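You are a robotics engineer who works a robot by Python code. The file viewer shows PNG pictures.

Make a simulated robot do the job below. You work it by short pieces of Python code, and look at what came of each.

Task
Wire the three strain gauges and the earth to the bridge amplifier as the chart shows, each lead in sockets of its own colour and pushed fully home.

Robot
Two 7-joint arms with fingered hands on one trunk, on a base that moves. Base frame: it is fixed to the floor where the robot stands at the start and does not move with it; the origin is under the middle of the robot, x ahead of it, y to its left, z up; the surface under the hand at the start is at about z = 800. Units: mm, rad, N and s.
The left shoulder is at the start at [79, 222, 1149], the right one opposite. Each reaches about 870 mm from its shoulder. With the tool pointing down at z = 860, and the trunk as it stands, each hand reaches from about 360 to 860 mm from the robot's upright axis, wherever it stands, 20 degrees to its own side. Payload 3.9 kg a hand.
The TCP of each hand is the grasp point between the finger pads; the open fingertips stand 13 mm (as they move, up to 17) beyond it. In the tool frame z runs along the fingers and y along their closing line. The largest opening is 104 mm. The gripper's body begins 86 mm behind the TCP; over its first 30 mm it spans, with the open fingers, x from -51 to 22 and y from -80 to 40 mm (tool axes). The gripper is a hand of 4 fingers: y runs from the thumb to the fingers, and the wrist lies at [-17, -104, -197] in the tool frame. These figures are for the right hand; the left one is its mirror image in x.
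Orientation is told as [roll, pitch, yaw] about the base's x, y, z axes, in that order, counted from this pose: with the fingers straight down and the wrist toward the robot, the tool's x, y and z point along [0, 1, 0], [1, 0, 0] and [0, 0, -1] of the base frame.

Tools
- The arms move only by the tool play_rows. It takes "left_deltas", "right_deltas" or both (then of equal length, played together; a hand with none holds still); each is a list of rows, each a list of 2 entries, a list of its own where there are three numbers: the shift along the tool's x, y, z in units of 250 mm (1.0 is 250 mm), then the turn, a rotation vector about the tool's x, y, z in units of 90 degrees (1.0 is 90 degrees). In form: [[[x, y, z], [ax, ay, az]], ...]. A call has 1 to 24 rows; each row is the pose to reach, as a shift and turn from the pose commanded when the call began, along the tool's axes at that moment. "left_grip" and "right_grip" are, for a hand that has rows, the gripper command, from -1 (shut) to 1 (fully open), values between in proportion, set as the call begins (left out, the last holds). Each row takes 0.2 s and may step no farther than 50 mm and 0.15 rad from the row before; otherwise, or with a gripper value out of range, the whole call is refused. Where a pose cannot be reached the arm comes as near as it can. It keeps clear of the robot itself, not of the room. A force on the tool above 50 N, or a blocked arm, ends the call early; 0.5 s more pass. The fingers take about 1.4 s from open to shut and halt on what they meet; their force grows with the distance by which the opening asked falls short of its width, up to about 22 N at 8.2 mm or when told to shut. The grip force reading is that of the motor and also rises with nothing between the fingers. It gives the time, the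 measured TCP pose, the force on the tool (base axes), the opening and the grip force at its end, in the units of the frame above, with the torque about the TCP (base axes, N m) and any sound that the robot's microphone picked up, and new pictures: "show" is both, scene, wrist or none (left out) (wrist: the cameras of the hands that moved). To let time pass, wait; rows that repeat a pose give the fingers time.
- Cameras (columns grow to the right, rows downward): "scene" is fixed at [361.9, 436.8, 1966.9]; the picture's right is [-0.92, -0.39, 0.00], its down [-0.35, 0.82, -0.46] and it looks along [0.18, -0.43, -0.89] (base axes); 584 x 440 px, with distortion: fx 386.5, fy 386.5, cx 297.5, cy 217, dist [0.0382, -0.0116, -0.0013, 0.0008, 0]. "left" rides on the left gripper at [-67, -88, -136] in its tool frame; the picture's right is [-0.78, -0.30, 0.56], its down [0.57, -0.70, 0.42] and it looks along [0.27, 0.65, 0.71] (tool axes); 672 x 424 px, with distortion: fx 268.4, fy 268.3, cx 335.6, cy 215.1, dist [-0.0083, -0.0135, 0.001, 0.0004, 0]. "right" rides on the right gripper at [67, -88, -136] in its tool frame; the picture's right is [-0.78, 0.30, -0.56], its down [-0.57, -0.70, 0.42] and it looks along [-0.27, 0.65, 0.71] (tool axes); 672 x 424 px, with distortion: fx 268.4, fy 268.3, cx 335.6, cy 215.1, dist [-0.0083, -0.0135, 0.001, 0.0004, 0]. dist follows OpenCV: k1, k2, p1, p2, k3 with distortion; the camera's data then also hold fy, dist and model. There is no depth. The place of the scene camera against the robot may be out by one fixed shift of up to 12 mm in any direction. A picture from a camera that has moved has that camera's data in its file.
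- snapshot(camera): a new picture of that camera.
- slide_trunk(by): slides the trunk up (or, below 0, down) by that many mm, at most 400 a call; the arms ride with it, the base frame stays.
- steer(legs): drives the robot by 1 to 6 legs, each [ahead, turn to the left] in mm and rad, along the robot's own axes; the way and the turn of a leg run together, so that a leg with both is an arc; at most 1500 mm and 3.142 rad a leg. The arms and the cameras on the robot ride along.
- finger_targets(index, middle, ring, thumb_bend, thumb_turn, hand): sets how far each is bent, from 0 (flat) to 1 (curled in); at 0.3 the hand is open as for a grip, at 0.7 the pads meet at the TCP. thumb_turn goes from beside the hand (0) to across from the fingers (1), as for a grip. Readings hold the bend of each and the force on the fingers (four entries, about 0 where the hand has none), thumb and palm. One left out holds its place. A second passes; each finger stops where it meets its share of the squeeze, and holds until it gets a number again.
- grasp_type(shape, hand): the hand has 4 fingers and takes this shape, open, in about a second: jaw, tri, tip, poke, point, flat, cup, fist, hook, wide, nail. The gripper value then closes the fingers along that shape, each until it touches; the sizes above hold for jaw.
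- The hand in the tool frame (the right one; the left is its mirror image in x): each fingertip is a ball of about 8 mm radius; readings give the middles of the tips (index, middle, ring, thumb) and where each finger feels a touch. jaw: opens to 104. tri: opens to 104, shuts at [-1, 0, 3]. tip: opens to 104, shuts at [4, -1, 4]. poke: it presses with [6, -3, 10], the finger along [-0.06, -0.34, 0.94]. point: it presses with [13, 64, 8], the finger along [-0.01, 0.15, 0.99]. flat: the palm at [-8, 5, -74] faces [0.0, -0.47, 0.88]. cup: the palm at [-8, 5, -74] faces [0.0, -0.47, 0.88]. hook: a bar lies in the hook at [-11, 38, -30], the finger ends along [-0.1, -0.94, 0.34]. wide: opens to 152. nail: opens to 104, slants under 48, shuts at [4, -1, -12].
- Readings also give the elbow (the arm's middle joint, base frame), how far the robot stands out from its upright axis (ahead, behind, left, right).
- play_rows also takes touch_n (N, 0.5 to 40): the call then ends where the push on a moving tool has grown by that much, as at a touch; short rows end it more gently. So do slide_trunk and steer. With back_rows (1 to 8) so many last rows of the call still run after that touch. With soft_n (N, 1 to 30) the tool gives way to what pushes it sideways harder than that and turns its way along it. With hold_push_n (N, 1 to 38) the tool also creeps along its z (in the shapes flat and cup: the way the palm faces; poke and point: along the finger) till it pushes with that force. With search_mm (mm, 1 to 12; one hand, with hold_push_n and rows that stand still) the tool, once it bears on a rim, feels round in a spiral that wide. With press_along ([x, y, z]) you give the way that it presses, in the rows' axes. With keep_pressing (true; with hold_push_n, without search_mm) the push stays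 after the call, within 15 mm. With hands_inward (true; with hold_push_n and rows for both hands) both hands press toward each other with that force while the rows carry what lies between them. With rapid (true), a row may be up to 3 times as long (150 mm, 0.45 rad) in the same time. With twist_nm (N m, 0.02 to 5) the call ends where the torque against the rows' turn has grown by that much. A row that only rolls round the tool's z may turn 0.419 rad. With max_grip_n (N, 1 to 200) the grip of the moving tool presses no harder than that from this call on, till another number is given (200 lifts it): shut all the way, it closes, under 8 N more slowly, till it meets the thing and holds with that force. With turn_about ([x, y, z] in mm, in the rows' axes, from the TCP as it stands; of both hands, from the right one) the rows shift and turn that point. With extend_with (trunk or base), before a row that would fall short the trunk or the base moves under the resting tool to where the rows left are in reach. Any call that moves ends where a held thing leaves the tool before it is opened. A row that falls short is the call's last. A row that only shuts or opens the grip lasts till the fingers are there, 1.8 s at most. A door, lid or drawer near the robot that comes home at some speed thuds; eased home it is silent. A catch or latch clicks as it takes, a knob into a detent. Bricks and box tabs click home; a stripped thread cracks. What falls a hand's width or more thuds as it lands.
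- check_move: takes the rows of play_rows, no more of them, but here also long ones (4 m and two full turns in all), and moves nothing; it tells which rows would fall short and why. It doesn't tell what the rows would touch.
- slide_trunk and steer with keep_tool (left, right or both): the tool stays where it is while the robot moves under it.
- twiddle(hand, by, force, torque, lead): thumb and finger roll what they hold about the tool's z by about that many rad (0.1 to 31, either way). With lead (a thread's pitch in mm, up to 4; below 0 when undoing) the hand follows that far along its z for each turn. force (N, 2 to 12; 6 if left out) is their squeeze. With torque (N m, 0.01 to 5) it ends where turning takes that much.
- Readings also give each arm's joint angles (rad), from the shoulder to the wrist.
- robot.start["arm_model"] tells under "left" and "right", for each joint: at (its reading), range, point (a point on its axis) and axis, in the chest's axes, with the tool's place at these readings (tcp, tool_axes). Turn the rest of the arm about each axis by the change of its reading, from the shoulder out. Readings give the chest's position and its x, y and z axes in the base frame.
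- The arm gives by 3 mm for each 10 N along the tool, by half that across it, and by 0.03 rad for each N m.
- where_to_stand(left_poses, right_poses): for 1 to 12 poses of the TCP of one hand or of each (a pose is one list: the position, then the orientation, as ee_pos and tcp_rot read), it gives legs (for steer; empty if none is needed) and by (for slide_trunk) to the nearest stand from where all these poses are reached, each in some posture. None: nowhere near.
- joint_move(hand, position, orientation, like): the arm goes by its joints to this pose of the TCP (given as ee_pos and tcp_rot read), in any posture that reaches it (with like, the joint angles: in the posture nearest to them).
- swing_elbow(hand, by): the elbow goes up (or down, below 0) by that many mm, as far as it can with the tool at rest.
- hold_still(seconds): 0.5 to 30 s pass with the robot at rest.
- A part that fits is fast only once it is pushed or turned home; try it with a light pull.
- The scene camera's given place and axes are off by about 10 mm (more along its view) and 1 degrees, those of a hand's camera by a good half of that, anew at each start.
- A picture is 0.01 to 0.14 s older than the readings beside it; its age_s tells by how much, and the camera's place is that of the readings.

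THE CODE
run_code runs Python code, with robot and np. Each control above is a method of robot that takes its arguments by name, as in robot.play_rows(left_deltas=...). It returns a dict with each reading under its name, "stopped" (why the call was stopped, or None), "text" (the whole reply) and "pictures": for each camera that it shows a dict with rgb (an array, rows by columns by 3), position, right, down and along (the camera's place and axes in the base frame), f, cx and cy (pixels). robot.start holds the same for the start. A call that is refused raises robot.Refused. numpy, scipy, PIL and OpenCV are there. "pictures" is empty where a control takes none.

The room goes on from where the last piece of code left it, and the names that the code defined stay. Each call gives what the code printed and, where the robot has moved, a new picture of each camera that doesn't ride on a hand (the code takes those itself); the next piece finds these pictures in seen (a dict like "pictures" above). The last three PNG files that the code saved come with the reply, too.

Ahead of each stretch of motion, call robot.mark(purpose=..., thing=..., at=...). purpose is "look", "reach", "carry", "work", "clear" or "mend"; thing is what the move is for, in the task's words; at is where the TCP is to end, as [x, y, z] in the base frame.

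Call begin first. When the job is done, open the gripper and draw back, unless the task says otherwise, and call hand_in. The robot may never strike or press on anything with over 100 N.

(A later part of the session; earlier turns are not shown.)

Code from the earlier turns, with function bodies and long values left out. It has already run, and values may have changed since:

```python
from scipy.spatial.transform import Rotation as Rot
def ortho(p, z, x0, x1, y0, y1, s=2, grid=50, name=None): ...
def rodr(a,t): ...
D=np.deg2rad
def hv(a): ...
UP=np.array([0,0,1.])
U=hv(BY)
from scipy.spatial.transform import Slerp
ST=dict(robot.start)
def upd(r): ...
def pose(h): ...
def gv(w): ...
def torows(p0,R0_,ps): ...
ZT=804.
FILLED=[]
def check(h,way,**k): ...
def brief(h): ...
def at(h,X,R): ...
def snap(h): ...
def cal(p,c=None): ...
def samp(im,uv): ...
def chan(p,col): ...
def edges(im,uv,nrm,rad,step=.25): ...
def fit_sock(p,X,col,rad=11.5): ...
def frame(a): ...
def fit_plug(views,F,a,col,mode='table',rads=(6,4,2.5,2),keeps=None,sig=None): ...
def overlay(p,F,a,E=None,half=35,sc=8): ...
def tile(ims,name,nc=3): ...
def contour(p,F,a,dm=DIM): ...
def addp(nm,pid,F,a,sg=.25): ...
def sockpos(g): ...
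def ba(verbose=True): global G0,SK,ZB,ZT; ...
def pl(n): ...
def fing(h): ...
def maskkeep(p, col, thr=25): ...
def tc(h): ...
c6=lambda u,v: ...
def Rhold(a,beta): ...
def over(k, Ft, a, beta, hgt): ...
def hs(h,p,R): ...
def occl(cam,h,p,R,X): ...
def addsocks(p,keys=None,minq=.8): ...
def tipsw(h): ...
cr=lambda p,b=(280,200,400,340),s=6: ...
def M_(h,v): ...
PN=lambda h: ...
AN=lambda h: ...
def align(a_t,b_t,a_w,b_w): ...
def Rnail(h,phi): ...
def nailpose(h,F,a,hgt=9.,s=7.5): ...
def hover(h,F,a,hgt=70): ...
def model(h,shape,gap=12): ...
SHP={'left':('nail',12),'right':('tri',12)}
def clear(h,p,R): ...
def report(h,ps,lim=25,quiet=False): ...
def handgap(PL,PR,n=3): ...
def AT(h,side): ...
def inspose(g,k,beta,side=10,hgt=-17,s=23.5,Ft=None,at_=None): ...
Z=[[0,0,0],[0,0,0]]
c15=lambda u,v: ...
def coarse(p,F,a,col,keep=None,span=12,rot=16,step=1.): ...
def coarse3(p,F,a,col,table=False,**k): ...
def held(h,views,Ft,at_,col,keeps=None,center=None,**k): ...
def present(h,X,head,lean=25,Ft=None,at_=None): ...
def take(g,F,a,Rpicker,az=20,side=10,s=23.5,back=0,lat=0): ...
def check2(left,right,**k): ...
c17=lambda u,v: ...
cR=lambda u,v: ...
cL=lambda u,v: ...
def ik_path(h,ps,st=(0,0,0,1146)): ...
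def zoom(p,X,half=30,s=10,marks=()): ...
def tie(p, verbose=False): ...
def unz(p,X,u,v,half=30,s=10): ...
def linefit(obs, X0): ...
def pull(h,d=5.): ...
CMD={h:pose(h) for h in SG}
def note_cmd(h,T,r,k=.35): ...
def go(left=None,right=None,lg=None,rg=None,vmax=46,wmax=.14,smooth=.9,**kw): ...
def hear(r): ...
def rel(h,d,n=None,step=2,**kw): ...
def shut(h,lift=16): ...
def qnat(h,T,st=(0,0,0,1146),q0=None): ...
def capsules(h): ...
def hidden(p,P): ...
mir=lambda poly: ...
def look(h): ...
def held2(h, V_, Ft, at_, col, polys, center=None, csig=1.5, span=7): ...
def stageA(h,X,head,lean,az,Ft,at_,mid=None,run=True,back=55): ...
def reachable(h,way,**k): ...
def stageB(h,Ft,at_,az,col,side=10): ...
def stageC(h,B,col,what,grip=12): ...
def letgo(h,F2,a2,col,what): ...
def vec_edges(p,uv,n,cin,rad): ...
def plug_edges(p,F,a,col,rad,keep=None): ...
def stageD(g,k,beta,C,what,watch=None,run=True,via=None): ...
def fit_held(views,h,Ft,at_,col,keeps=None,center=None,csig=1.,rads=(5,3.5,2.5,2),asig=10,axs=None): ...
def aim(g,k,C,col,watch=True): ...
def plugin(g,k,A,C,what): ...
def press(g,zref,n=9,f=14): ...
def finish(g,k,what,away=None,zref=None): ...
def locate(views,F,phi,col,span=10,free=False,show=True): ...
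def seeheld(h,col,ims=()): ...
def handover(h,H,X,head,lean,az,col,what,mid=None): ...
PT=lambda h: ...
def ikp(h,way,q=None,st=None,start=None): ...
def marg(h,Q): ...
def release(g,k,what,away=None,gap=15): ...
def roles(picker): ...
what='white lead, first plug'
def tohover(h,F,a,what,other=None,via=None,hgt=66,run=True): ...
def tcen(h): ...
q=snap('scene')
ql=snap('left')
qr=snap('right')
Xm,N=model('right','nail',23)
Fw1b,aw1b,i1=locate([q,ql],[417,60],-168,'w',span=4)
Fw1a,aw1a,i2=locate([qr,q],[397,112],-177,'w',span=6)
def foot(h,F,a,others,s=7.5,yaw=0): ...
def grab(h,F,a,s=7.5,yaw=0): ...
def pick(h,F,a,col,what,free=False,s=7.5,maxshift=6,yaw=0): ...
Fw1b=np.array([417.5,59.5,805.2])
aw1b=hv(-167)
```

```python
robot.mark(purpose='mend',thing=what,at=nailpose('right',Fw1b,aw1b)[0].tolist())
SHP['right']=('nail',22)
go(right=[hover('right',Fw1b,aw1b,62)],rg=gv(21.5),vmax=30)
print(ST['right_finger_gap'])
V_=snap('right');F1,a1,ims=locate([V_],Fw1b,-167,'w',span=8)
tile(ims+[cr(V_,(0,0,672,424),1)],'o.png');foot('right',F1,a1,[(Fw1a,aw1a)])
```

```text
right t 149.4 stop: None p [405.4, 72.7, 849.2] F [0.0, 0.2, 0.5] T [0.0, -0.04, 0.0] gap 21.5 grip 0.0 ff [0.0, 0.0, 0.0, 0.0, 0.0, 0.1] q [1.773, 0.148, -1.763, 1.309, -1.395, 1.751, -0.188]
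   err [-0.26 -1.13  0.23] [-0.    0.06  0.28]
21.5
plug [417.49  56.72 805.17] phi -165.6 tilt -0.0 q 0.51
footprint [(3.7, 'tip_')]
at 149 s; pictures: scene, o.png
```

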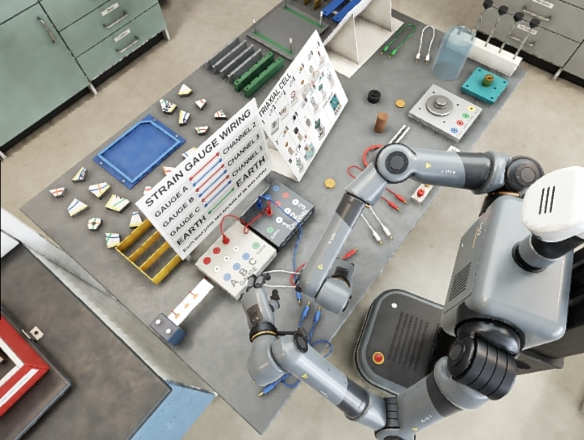

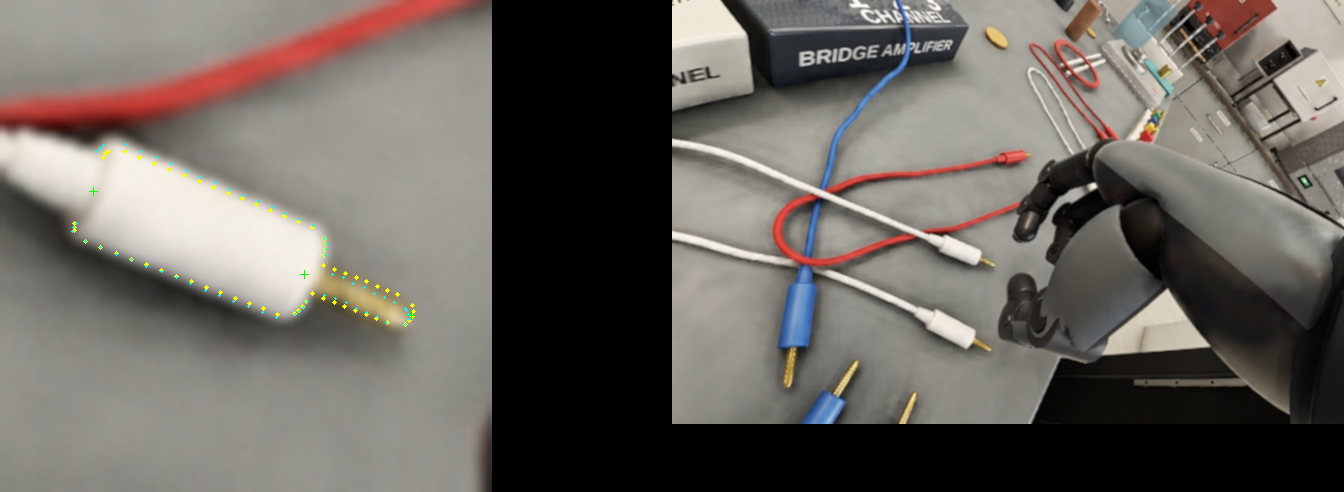

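```python
H=pick('right',F1,a1,'w',what)
```

```text
plug [417.49  56.72 805.17] phi -165.6 tilt -0.0 q 0.51
right t 150.3 stop: None p [420.6, 56.0, 805.1] F [-1.3, -0.4, -0.1] T [0.01, 0.01, -0.03] gap 21.5 grip 0.1 ff [0.1, 0.0, 0.0, 0.1, 0.0, 0.0] q [1.705, 0.138, -1.827, 1.271, -1.452, 1.682, -0.225]
   err [ 0.5  -1.61 -1.87] [-0.11 -0.06 -0.07]
right t 152.0 stop: stopped in row 6 (right hand): the force on the tool changed by as much as was asked; the commanded pose now lies on the row's line, as far along as the tool got p [421.8, 56.5, 795.3] F [-0.2, -0.2, 1.9] T [0.0, 0.03, 0.01] gap 21.5 grip 0.2 ff [0.1, 0.0, 0.1, 0.0, 0.4, 0.0] q [1.689, 0.124, -1.84, 1.253, -1.463, 1.67, -0.227]
  !! ["stopped in row 6 (right hand): the force on the tool changed by as much as was asked; the commanded pose now lies on the row's line, as far along as the tool got"]
right bend [0.72, 0.93, 0.95, 0.5, 1.0] ff [0.1, 0.0, 0.1, 0.0, 0.4, 0.0] tips [8.8, 18.4, -12.2] [0.0, -18.6, -13.0] touch [None, None, None, [6.2, -14.2, -3.8]] gap 21.5 F [-0.26, 1.25, 3.2]
(array([431.62,  38.66, 807.55]), array([420.7 ,  75.09, 808.26])) aim [424.75  58.58 805.17]
tips above table 8.7
right t 153.5 stop: None p [421.9, 56.0, 795.4] F [-0.4, -0.9, 2.8] T [-0.07, -0.03, -0.03] gap 7.1 grip 5.2 ff [4.2, 0.0, 0.0, 0.1, 4.3, 0.1] q [1.689, 0.124, -1.841, 1.253, -1.463, 1.67, -0.227]
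right bend [0.75, 0.97, 0.99, 0.5, 1.0] ff [4.2, 0.0, 0.0, 0.1, 4.3, 0.1] tips [8.7, 8.9, -12.3] [-0.6, -13.0, -13.2] touch [[7.3, 3.1, -11.4], None, None, [2.2, -8.6, -12.1]] gap 7.1 F [0.07, -0.59, 2.02]
right t 154.3 stop: None p [420.2, 55.2, 811.5] F [-0.3, 0.1, -0.9] T [-0.01, -0.02, 0.02] gap 6.9 grip 5.0 ff [4.4, 0.0, 0.0, 0.1, 4.3, 0.0] q [1.714, 0.152, -1.822, 1.286, -1.45, 1.686, -0.223]
right bend [0.75, 0.99, 1.0, 0.5, 1.0] ff [4.4, 0.0, 0.0, 0.1, 4.3, 0.0] tips [8.6, 8.1, -11.8] [-0.6, -13.0, -13.2] touch [[6.4, 3.4, -10.8], None, None, [2.6, -7.7, -11.8]] gap 6.9 F [0.07, -0.59, 2.02]
held F [-1.37 -1.87 -9.64] a [-0.97  0.26 -0.01] tip [-17.8    2.51  -9.76] theta -0.4 side 15.0 grip s 5.4
at 154 s; pictures: scene, o.png
```

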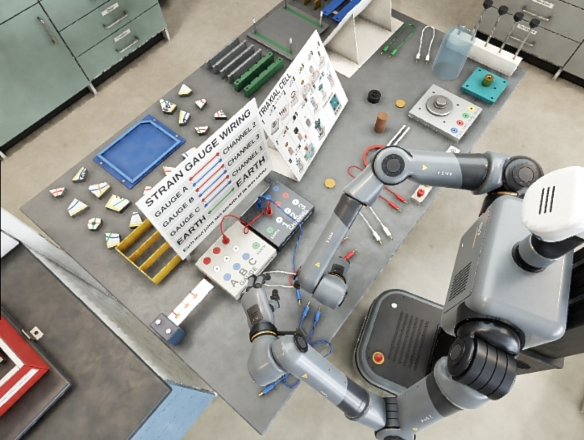

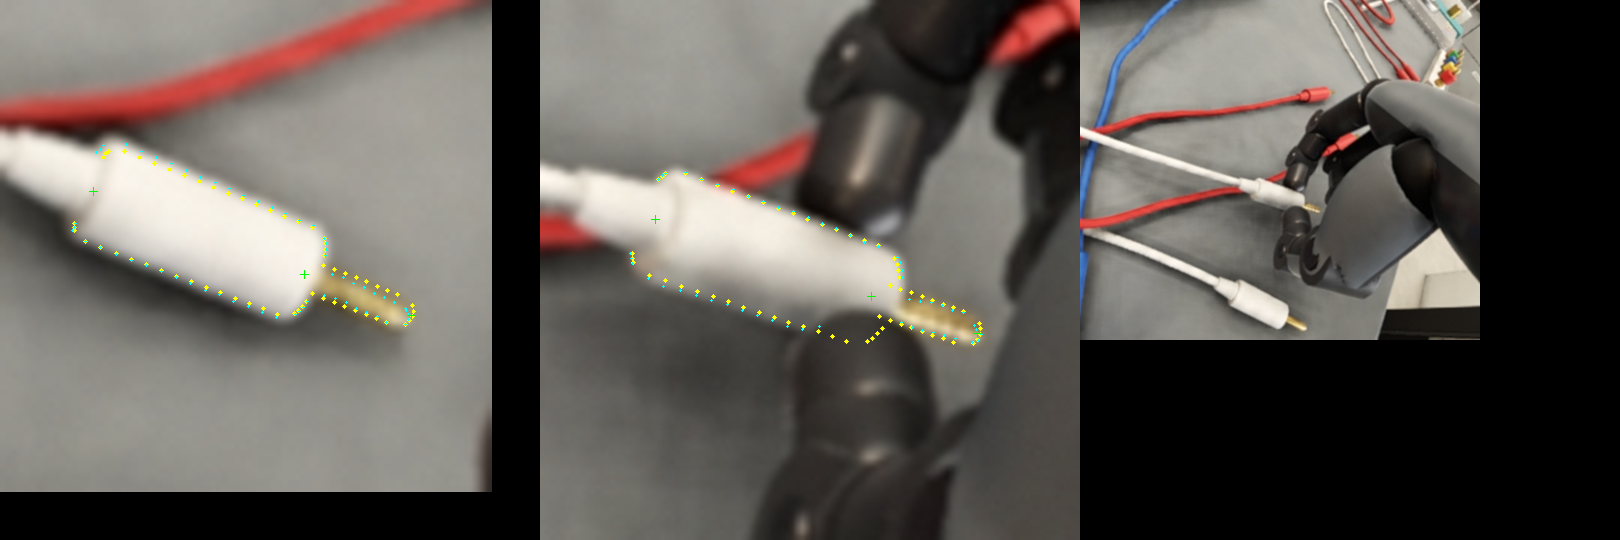

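```python
X=[495,35,905]
Pp,Fw,aw=present('right',X,-8,35,*H);p,R=CMD['right'];sl=Slerp([0,1],Rot.from_matrix([R,Pp[1]]))
mid=[(p*.75+Pp[0]*.25+[0,0,45],sl(.4).as_matrix())]
H2=handover('right',H,X,-8,35,28,'w',what,mid=mid)
```

```text
left 13 rows {}
right 13 rows {'table': (24.4, 'itip', 0)}
hands (44.6, 'tn1', 'cam') 0
['every row is in reach']
left t 157.6 stop: None p [505.4, 86.4, 967.3] F [-0.8, 0.1, 0.7] T [0.06, -0.01, 0.0] gap 23.9 grip 0.1 ff [0.0, 0.0, 0.0, 0.1, 0.0, 0.0] q [0.086, 0.412, -0.073, 2.325, 1.047, -1.176, 0.194]
   err [-0.18 -2.81  0.55] [ 0.13 -0.35 -0.02]
right t 157.6 stop: None p [497.3, 43.1, 898.6] F [0.2, -0.5, -0.8] T [-0.02, 0.01, 0.0] gap 6.8 grip 4.9 ff [4.1, 0.0, 0.0, 0.1, 4.2, 0.0] q [1.735, 0.979, -1.869, 2.161, -2.747, 0.679, -0.106]
   err [-1.01  0.07 -1.62] [ 0.12  0.2  -0.01]
right bend [0.75, 0.99, 1.0, 0.5, 1.0] ff [4.1, 0.0, 0.0, 0.1, 4.2, 0.0] tips [8.6, 8.1, -11.8] [-0.6, -13.0, -13.2] touch [[5.7, 3.1, -11.0], None, None, [1.4, -8.3, -11.9]] gap 6.8 F [0.07, -0.59, 2.02]
held F [-1.81 -1.39 -8.8 ] a [-0.97  0.25 -0.08] tip [-18.23   2.83 -10.1 ] theta -4.5 side 14.4 grip s None
plug axis [-0.1  -0.62 -0.78]
at 158 s; pictures: scene, p.png
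```

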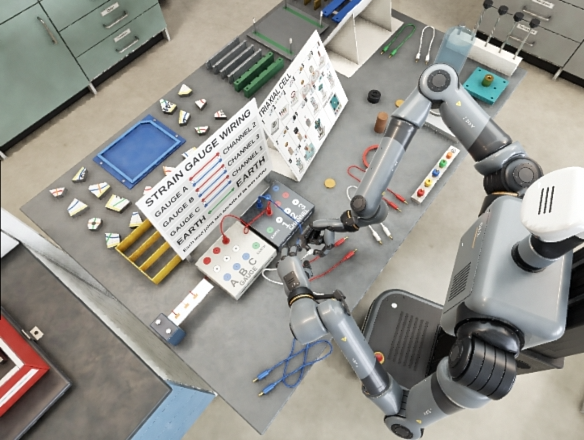

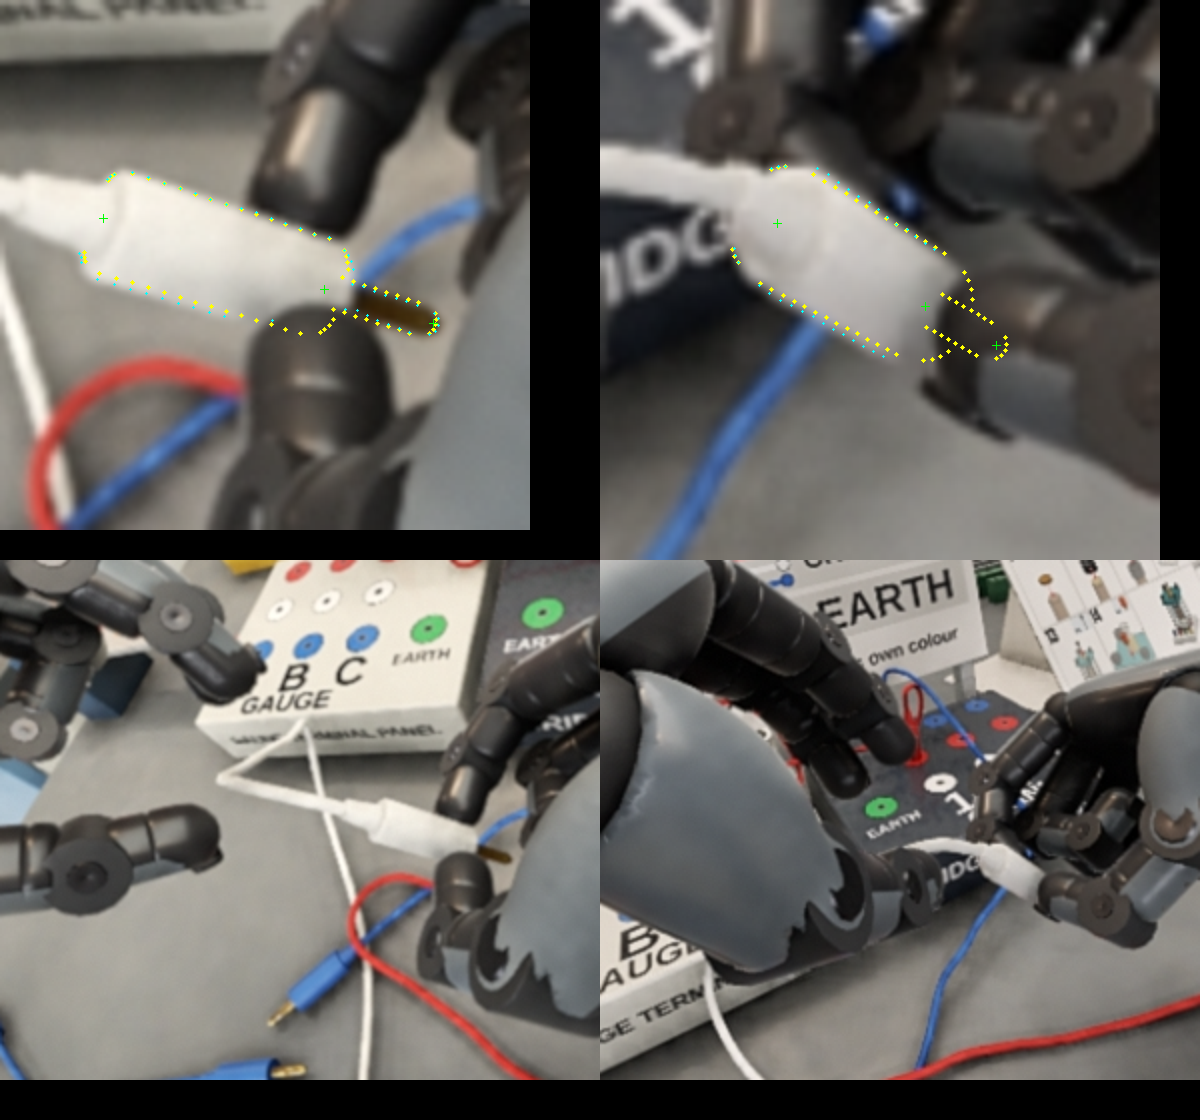

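```python
robot.mark(purpose='reach',thing=what,at=list(X))
B=stageB('right',*H2,28,'w')
```

```text
gap [(3.4, 'tn1', 'tip_'), (4.6, 'mn', 'itip')]
left t 158.9 stop: None p [495.5, 49.9, 925.7] F [0.6, 0.6, 0.5] T [0.0, -0.04, 0.01] gap 23.9 grip 0.0 ff [0.1, 0.1, 0.0, 0.0, 0.0, 0.1] q [-0.01, 0.326, -0.194, 2.297, 0.958, -1.07, 0.155]
   err [ 1.14 -2.05  1.48] [ 0.09 -0.18 -0.07]
right bend [0.75, 0.99, 1.0, 0.5, 1.0] ff [4.1, 0.0, 0.1, 0.0, 4.3, 0.1] tips [8.6, 8.1, -11.8] [-0.6, -13.0, -13.2] touch [[6.5, 2.7, -10.4], None, None, [2.0, -8.1, -12.3]] gap 6.8 F [0.07, -0.59, 2.02]
held F [-0.8  -2.14 -9.53] a [-0.96  0.28 -0.04] tip [-17.11   2.6  -10.15] theta -2.2 side 16.2 grip s None
in placer [ 2.97 -4.52 24.95] [ 0.05 -0.17  0.99] off [-0.13 -1.93 -2.2 ]
at 159 s; pictures: scene, o.png
```

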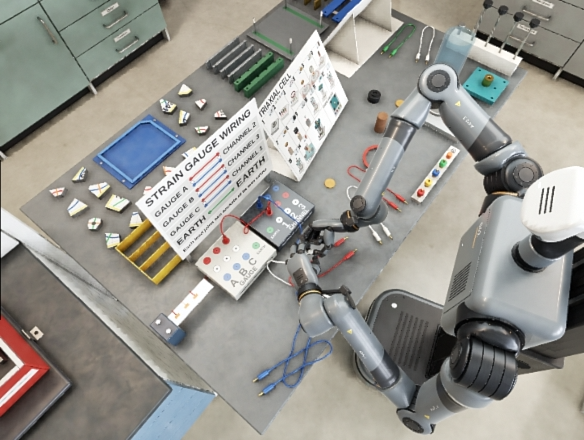

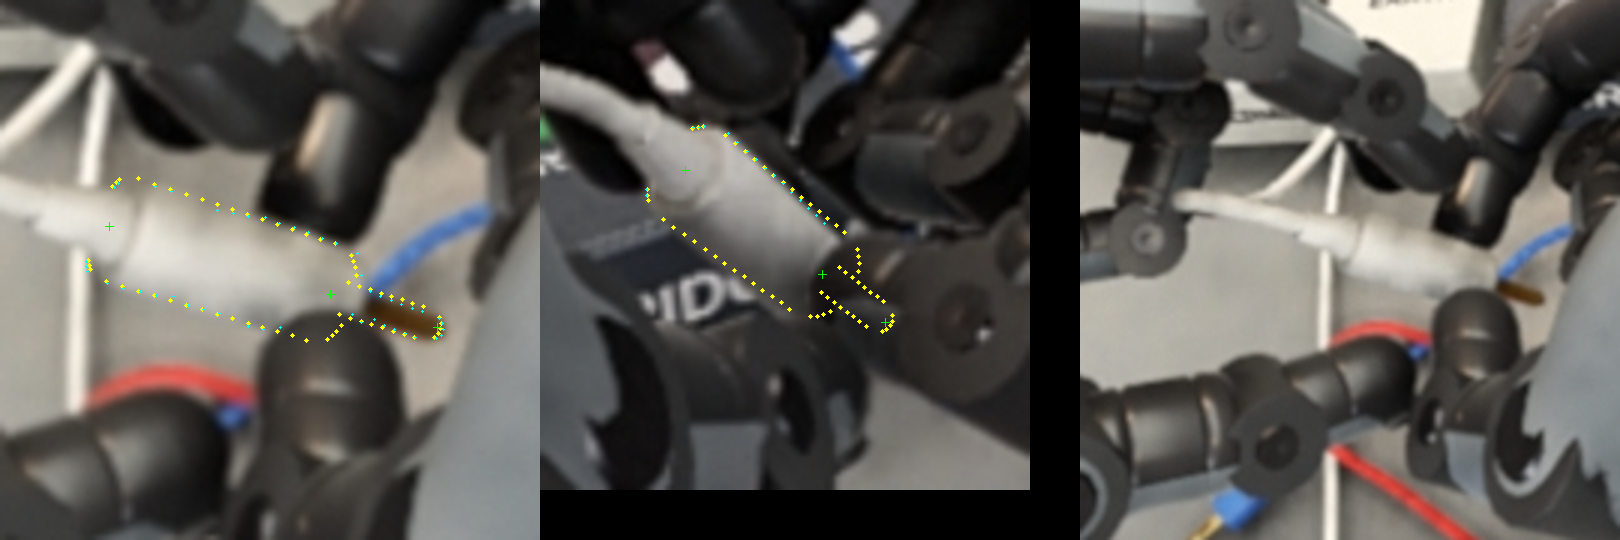

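```python
B=(B[0],B[1],B[2]+1.3*B[3],B[3],B[4])
C=stageC('right',B,'w',what)
```

```text
left bend [0.66, 0.7, 1.0, 0.7, 1.0] ff [7.1, 3.9, 0.0, 0.1, 10.3, 0.0] tips [-8.0, 11.4, 5.7] [-0.2, -8.8, 3.2] touch [[-4.4, 7.1, 4.1], [5.3, 5.0, 3.9], None, [0.2, -2.9, 2.9]] gap 1.5 F [0.37, 0.04, 0.53]
right bend [0.75, 0.99, 1.0, 0.5, 1.0] ff [4.4, 0.0, 0.0, 0.1, 4.3, 0.0] tips [8.6, 8.1, -11.8] [-0.6, -13.0, -13.2] touch [[6.3, 2.3, -11.0], None, None, [2.4, -8.1, -11.8]] gap 6.8 F [0.08, -0.02, -0.31]
left bend [0.66, 0.7, 1.0, 0.7, 1.0] ff [8.4, 5.5, 0.0, 0.1, 12.2, 0.1] tips [-8.0, 11.4, 5.7] [1.7, -9.0, 3.3] touch [[-4.1, 6.8, 4.2], [6.3, 5.4, 5.0], None, [1.0, -3.7, 3.8]] gap 0.7 F [0.37, 0.04, 0.53]
held F [ 2.47 -0.35 27.12] a [ 0.06 -0.09  0.99] tip [ 3.56 -1.85 44.02] theta 86.3 side -5.1 grip s 23.2
at 164 s; pictures: scene, o.png
```

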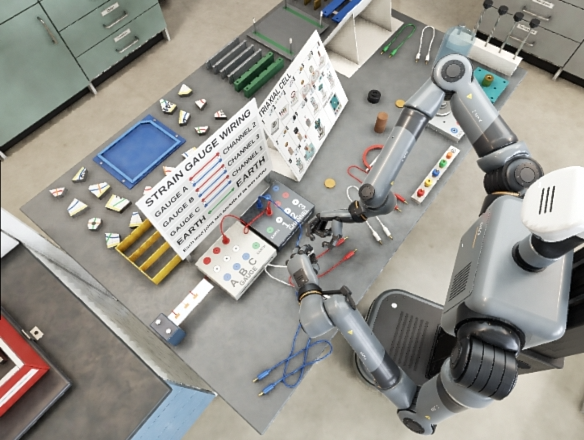

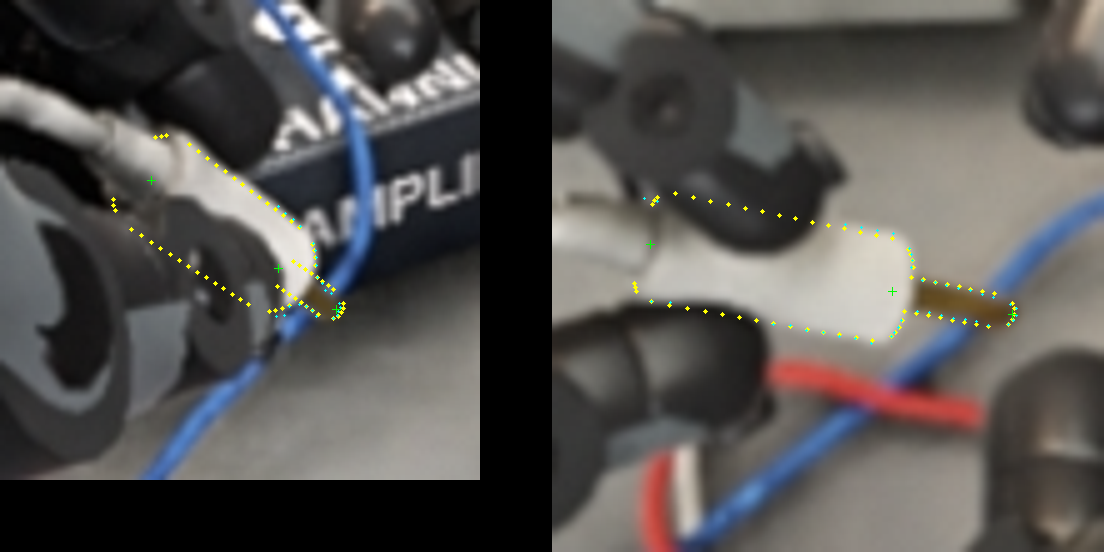

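```python
for b in (-15,): stageD('left','Cw',b,C,what,run=False)
```

```text
left 8 rows {'plugCr': (22.3, 'mtip', 7)}
right 8 rows {}
hands (31.2, 'itip', 'itip') 0
['every row is in reach']
left 1 rows {'boxes': (11.6, 'tn2', 0), 'plugCr': (8.4, 'mdip', 0)}
watcher sees socket at [295.98 146.41] dist 404 heading 23 elev 33
at 164 s; pictures: scene
```

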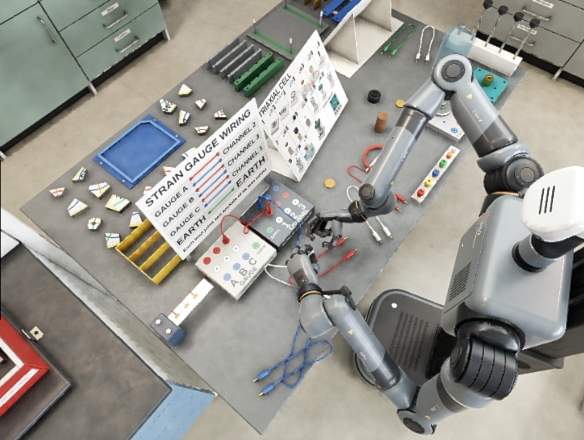

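```python
stageD('left','Cw',-15,C,what)
A=aim('left','Cw',C,'w')
```

```text
left 8 rows {'plugCr': (22.3, 'mtip', 7)}
right 8 rows {}
hands (31.2, 'itip', 'itip') 0
['every row is in reach']
left 1 rows {'boxes': (11.6, 'tn2', 0), 'plugCr': (8.4, 'mdip', 0)}
watcher sees socket at [295.98 146.41] dist 404 heading 23 elev 33
left t 165.8 stop: None p [719.1, 95.0, 895.7] F [-0.1, -0.6, -1.6] T [0.05, 0.01, -0.01] gap 0.8 grip 11.6 ff [8.8, 5.9, 0.0, 0.0, 11.8, 0.1] q [0.81, 0.426, -0.442, 1.393, 0.763, -1.192, 0.072]
   err [-0.69 -0.25 -1.46] [0.13 0.22 0.15]
left bend [0.66, 0.7, 1.0, 0.7, 1.0] ff [8.8, 5.9, 0.0, 0.0, 11.8, 0.1] tips [-8.0, 11.4, 5.7] [0.9, -8.4, 2.4] touch [[-3.8, 8.2, 4.1], [6.2, 4.9, 5.4], None, [-0.1, -3.8, 2.5]] gap 0.8 F [0.37, 0.04, 0.53]
sockets used [10, 13]
held F [ 2.22 -0.65 26.36] a [ 0.07 -0.11  0.99] tip [ 3.37 -2.48 43.22] theta 86.1 side -6.2 grip s 23.9
tip - socket [-1.52  0.08  8.78] axis [-0.02  0.02 -1.  ]
at 166 s; pictures: scene, o.png
```

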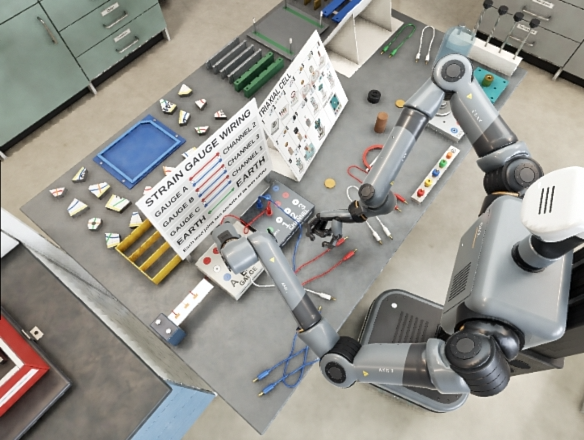

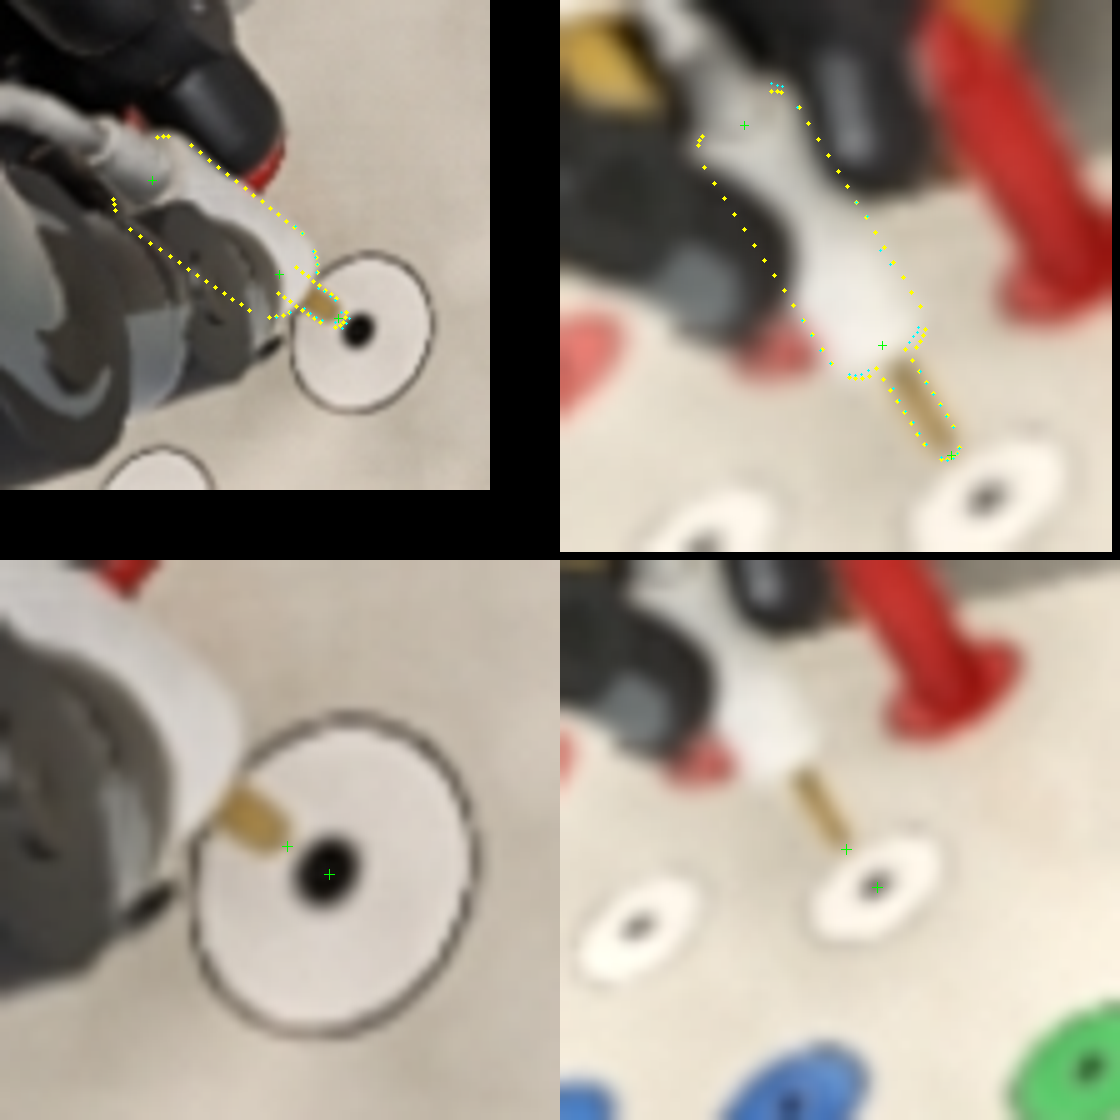

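```python
zref,ok=plugin('left','Cw',A,C,what);print(ok)
def views(box=(280,720,-200,300)):
    global q,ql,qr
    q=snap('scene');ql=snap('left');qr=snap('right')
    ortho(q,ZT+5,*box,2,50,'p.png');tile([cr(ql,(0,0,672,424),1),cr(qr,(0,0,672,424),1)],'o.png',1)
views()
```

```text
left t 166.5 stop: None p [721.4, 95.4, 888.9] F [0.2, -0.7, 0.2] T [-0.01, -0.03, 0.0] gap 0.8 grip 11.8 ff [8.9, 5.9, 0.0, 0.1, 11.8, 0.0] q [0.794, 0.422, -0.442, 1.391, 0.757, -1.159, 0.063]
   err [ 0.97 -0.22 -1.44] [ 0.04 -0.08  0.09]
left t 167.8 stop: None p [720.5, 95.3, 880.8] F [-1.6, 0.0, 1.8] T [-0.01, 0.0, -0.02] gap 0.8 grip 11.5 ff [9.1, 6.3, 0.0, 0.0, 13.1, 0.0] q [0.785, 0.419, -0.445, 1.379, 0.754, -1.143, 0.056]
depth 6.1
left t 170.0 stop: None p [720.1, 96.0, 868.7] F [-1.1, 1.7, 9.6] T [0.0, -0.02, -0.02] gap 1.0 grip 12.3 ff [9.3, 7.6, 0.0, 0.0, 15.0, 0.0] q [0.77, 0.41, -0.454, 1.363, 0.745, -1.112, 0.045]
  !! ['heard: snap']
depth 18.2
left bend [0.67, 0.71, 1.0, 0.7, 1.0] ff [9.3, 7.6, 0.0, 0.0, 15.0, 0.0] tips [-8.0, 11.4, 5.7] [0.9, -8.4, 2.4] touch [[-4.2, 6.5, 4.0], [5.3, 3.4, 4.9], None, [0.0, -3.4, 3.2]] gap 1.0 F [-1.37, 1.02, 7.32]
True
at 170 s; pictures: scene, p.png, o.png
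```

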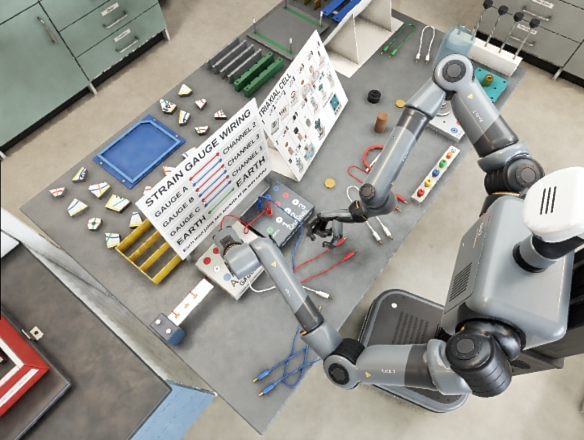

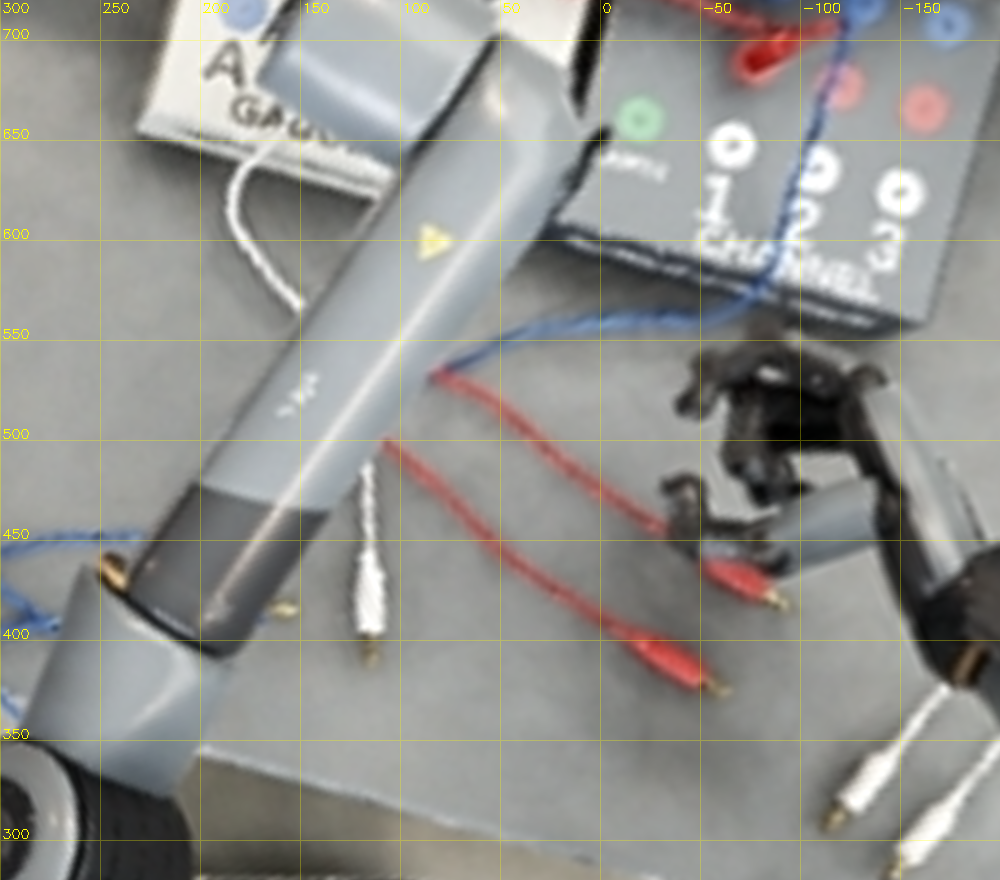

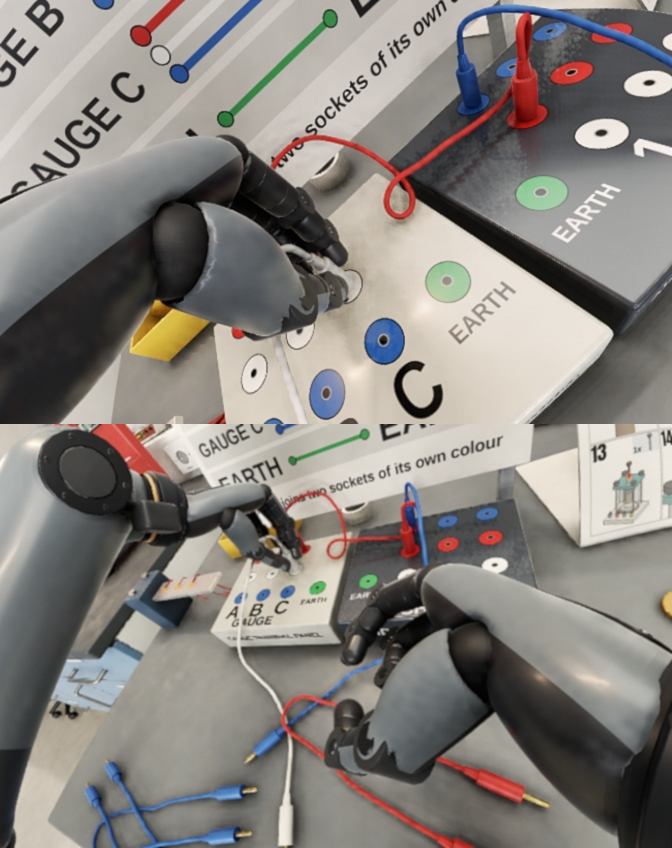

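```python
Fn,an,i1=locate([q],[380,-50],-118,'r',span=4)
Ff,af,i2=locate([qr,q],[424,-82],-115,'r',span=6)
tile(i1+i2,'o.png');foot('right',Fn,an,[(Ff,af)])
what2='red lead, first plug'
X=[510,-5,905];Pp,Fw,aw=present('right',X,-8,35)
Tk=take('left',Fw,aw,Pp[1],28,back=55,lat=12);wait=(Tk[0]+[20,90,10],Tk[1]);print(wait[0])
tohover('right',Fn,an,what2,other=[(CMD['left'][0]+[0,0,60],CMD['left'][1]),wait],run=False)
Q=ikp('right',[hover('right',Fn,an,66),nailpose('right',Fn,an)]);print(marg('right',Q),Q[-1])
for k in ('3r','2r'):
  for b in (-25,-10):
    T=inspose('left',k,b,Ft=C[0],at_=C[1]);report('left',[T])
    r=robot.check_move(left_deltas=torows(*CMD['left'],[(CMD['left'][0]+[0,0,80],CMD['left'][1]),(T[0]+[0,0,80],T[1]),T]),right_deltas=torows(*CMD['right'],[(CMD['right'][0]+[-40,-80,0],CMD['right'][1])]*3));print(k,b,r['text'][:300].split('\n')[0])
```

```text
plug [382.19 -48.08 805.17] phi -121.5 tilt -0.0 q 0.91
plug [424.43 -80.1  805.17] phi -121.9 tilt -0.0 q 0.78
footprint [(5.1, 'idip')]
[540.6  139.2  976.75]
left 9 rows {'plugCr': (11.3, 'mtip', 0)}
right 9 rows {}
hands (139.3, 'cam', 'idip') 0
['every row is in reach']
right 1 rows {'table': (1.0, 'itip', 0)}
other hand at pick [(149.7, 'tn1', 'cam')]
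m0.20(j5) |q6|min 0.70 e0 [ 1.9   0.42 -2.04  1.98 -1.85  1.33 -0.43  0.  ]
left 1 rows {'boxes': (11.6, 'tn2', 0)}
3r -25 every row is in reach
left 1 rows {'boxes': (11.6, 'tn2', 0)}
3r -10 every row is in reach
left 1 rows {'boxes': (11.6, 'tn2', 0), 'plug1r': (17.2, 'rdip', 0), 'plug1b': (22.6, 'rpip', 0)}
2r -25 every row is in reach
left 1 rows {'boxes': (11.6, 'tn2', 0), 'plug1r': (14.8, 'rdip', 0), 'plug1b': (21.6, 'rpip', 0)}
2r -10 every row is in reach
at 170 s; pictures: scene, o.png
```

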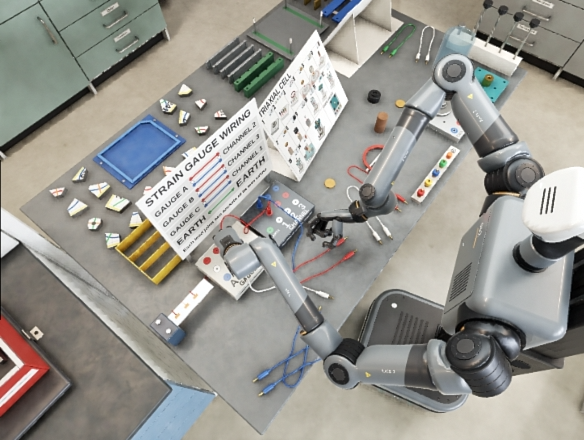

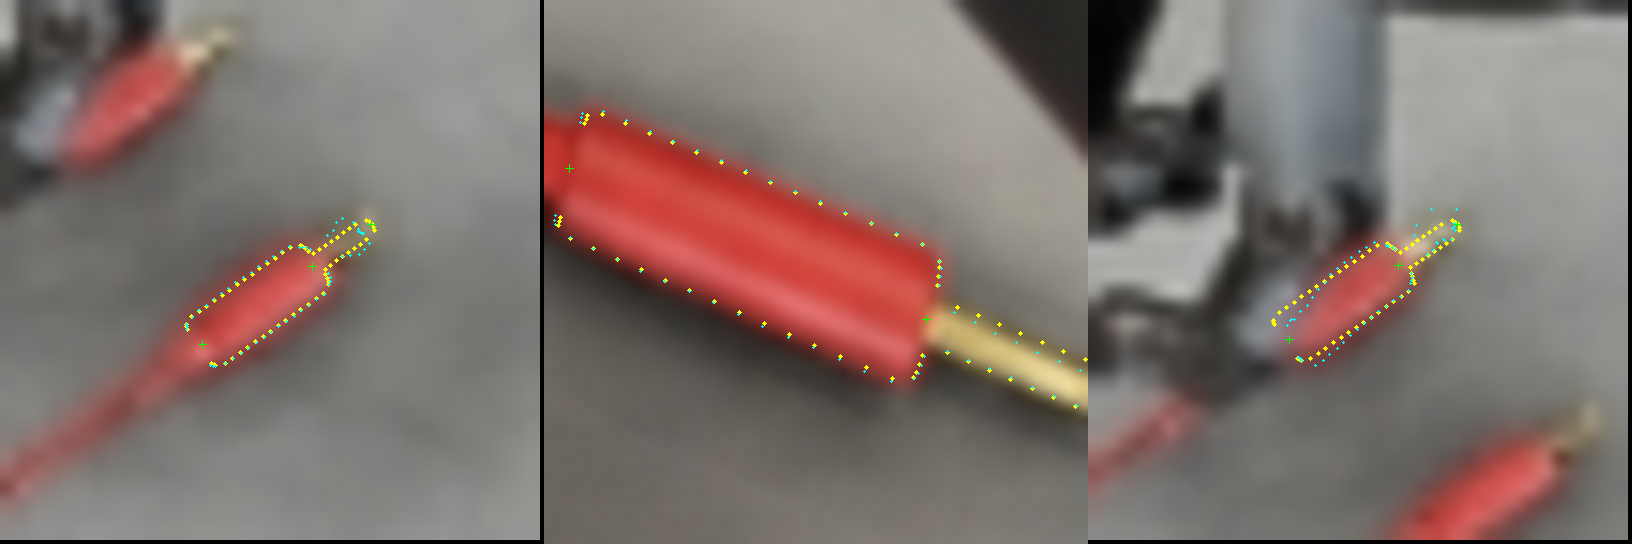

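```python
def release(g,k,what,away=None,gap=15,nxt=None):
    FILLED.append(k) if k not in FILLED else None
    p,R=pose(g);CMD[g]=(p+[0,0,1.5],R);away=away or [(p+[0,0,100]-60*U,R)]
    robot.mark(purpose='clear',thing=what,at=away[-1][0].tolist())
    r=upd(robot.play_rows(**{g+'_deltas':[Z],g+'_grip':gv(gap)}));fing(g)
    if nxt is None: go(**{g:[(p+[0,0,50],R)]+away},vmax=42,smooth=.6);return True
    h,way,w2,at=nxt
    go(**{g:[(p+[0,0,48],R)]},vmax=30,smooth=.3)
    robot.mark(purpose='reach',thing=w2,at=list(at));SHP[g]=('tri',25)
    kw={g[0]+'g':gv(26)}
    if abs(ST[h+'_finger_gap']-22)>3: kw[h[0]+'g']=gv(22)
    go(**{g:away,h:way},**kw);return True
def finish(g,k,what,away=None,nxt=None):
    h=g;Fz=max(ST[h+'_contact_force'][2],ST[h+'_mean force'][2]);d=.75*(Fz+2.8)
    u=(pose(h)[1].T@UP/250);z=pose(h)[0][2]
    r=upd(robot.play_rows(**{h+'_deltas':[[(u*d*f).tolist(),[0,0,0]] for f in (.5,1,1,1,1)]}));Fm=ST[h+'_mean force'][2]
    if Fm>-1.2:
        d2=.8*(Fm+2.8);r=upd(robot.play_rows(**{h+'_deltas':[[(u*d2).tolist(),[0,0,0]]]*4}));Fm=ST[h+'_mean force'][2]
    print('pull: rose',round(pose(h)[0][2]-z,1),'F',ST[h+'_mean force']);hear(r)
    if Fm>-.8 or pose(h)[0][2]-z>4: print('CHECK THE SEAT');return False
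    return release(g,k,what,away,nxt=nxt)
def seeplug(h,F,a,col,others=(),free=False):
    V_=snap(h);F1,a1,ims=locate([V_],F,np.rad2deg(np.arctan2(a[1],a[0])),col,span=8,free=free)
    tile(ims+[cr(V_,(0,0,672,424),1)],'o.png');foot(h,F1,a1,others);return F1,a1
wait=(Tk[0]+[10,25,10],Tk[1]);SHP['right']=('nail',24)
print(handgap(wait,hover('right',Fn,an,66),1),handgap(wait,nailpose('right',Fn,an),1))
p,R=CMD['left'];sl=Slerp([0,1],Rot.from_matrix([R,wait[1]]))
away=[(p+[-50,0,105],sl(.15).as_matrix()),wait]
if finish('left','Cw',what,away,nxt=('right',[hover('right',Fn,an,66)],what2,nailpose('right',Fn,an)[0])):
    what=what2;F1,a1=seeplug('right',Fn,an,'r',[(Ff,af)])
```

```text
[(98.9, 'cam', 'cam')] [(123.3, 'cam', 'wrist')]
pull: rose 0.6 F [-1.62, -0.06, -2.04]
left bend [0.64, 0.63, 0.95, 0.64, 1.0] ff [0.1, 0.2, 0.0, 0.0, 0.1, 0.0] tips [-7.5, 16.0, 4.1] [-0.9, -15.6, 2.1] touch [[-4.4, 7.0, 4.2], [6.1, 4.9, 4.4], None, [0.1, -3.5, 2.7]] gap 17.1 F [-0.72, 0.37, -1.33]
left t 173.4 stop: None p [720.2, 95.2, 919.5] F [-0.3, 0.6, 0.1] T [0.0, 0.01, 0.01] gap 15.9 grip 0.0 ff [0.1, 0.0, 0.0, 0.0, 0.0, 0.0] q [0.824, 0.436, -0.421, 1.422, 0.771, -1.216, 0.082]
   err [ 0.  -0.7  2.2] [ 0.04 -0.16  0.01]
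left t 175.7 stop: None p [531.9, 75.0, 976.1] F [-0.8, 0.6, 0.5] T [0.02, 0.02, -0.01] gap 26.5 grip 0.0 ff [0.1, 0.0, 0.0, 0.0, 0.0, 0.1] q [0.185, 0.393, -0.099, 2.241, 1.025, -1.185, 0.215]
   err [ 1.3   0.8  -0.65] [ 0.06  0.14 -0.1 ]
right t 175.7 stop: None p [363.3, -47.2, 852.9] F [-0.1, 0.1, -0.1] T [-0.03, 0.02, 0.0] gap 24.4 grip 0.0 ff [0.0, 0.0, 0.0, 0.1, 0.0, 0.1] q [2.026, 0.527, -1.967, 2.121, -1.745, 1.379, -0.45]
   err [-0.36 -0.7  -0.07] [0.16 0.01 0.47]
plug [382.65 -50.39 805.17] phi -120.4 tilt -0.0 q 0.74
footprint [(3.9, 'idip')]
at 176 s; pictures: scene, o.png
```

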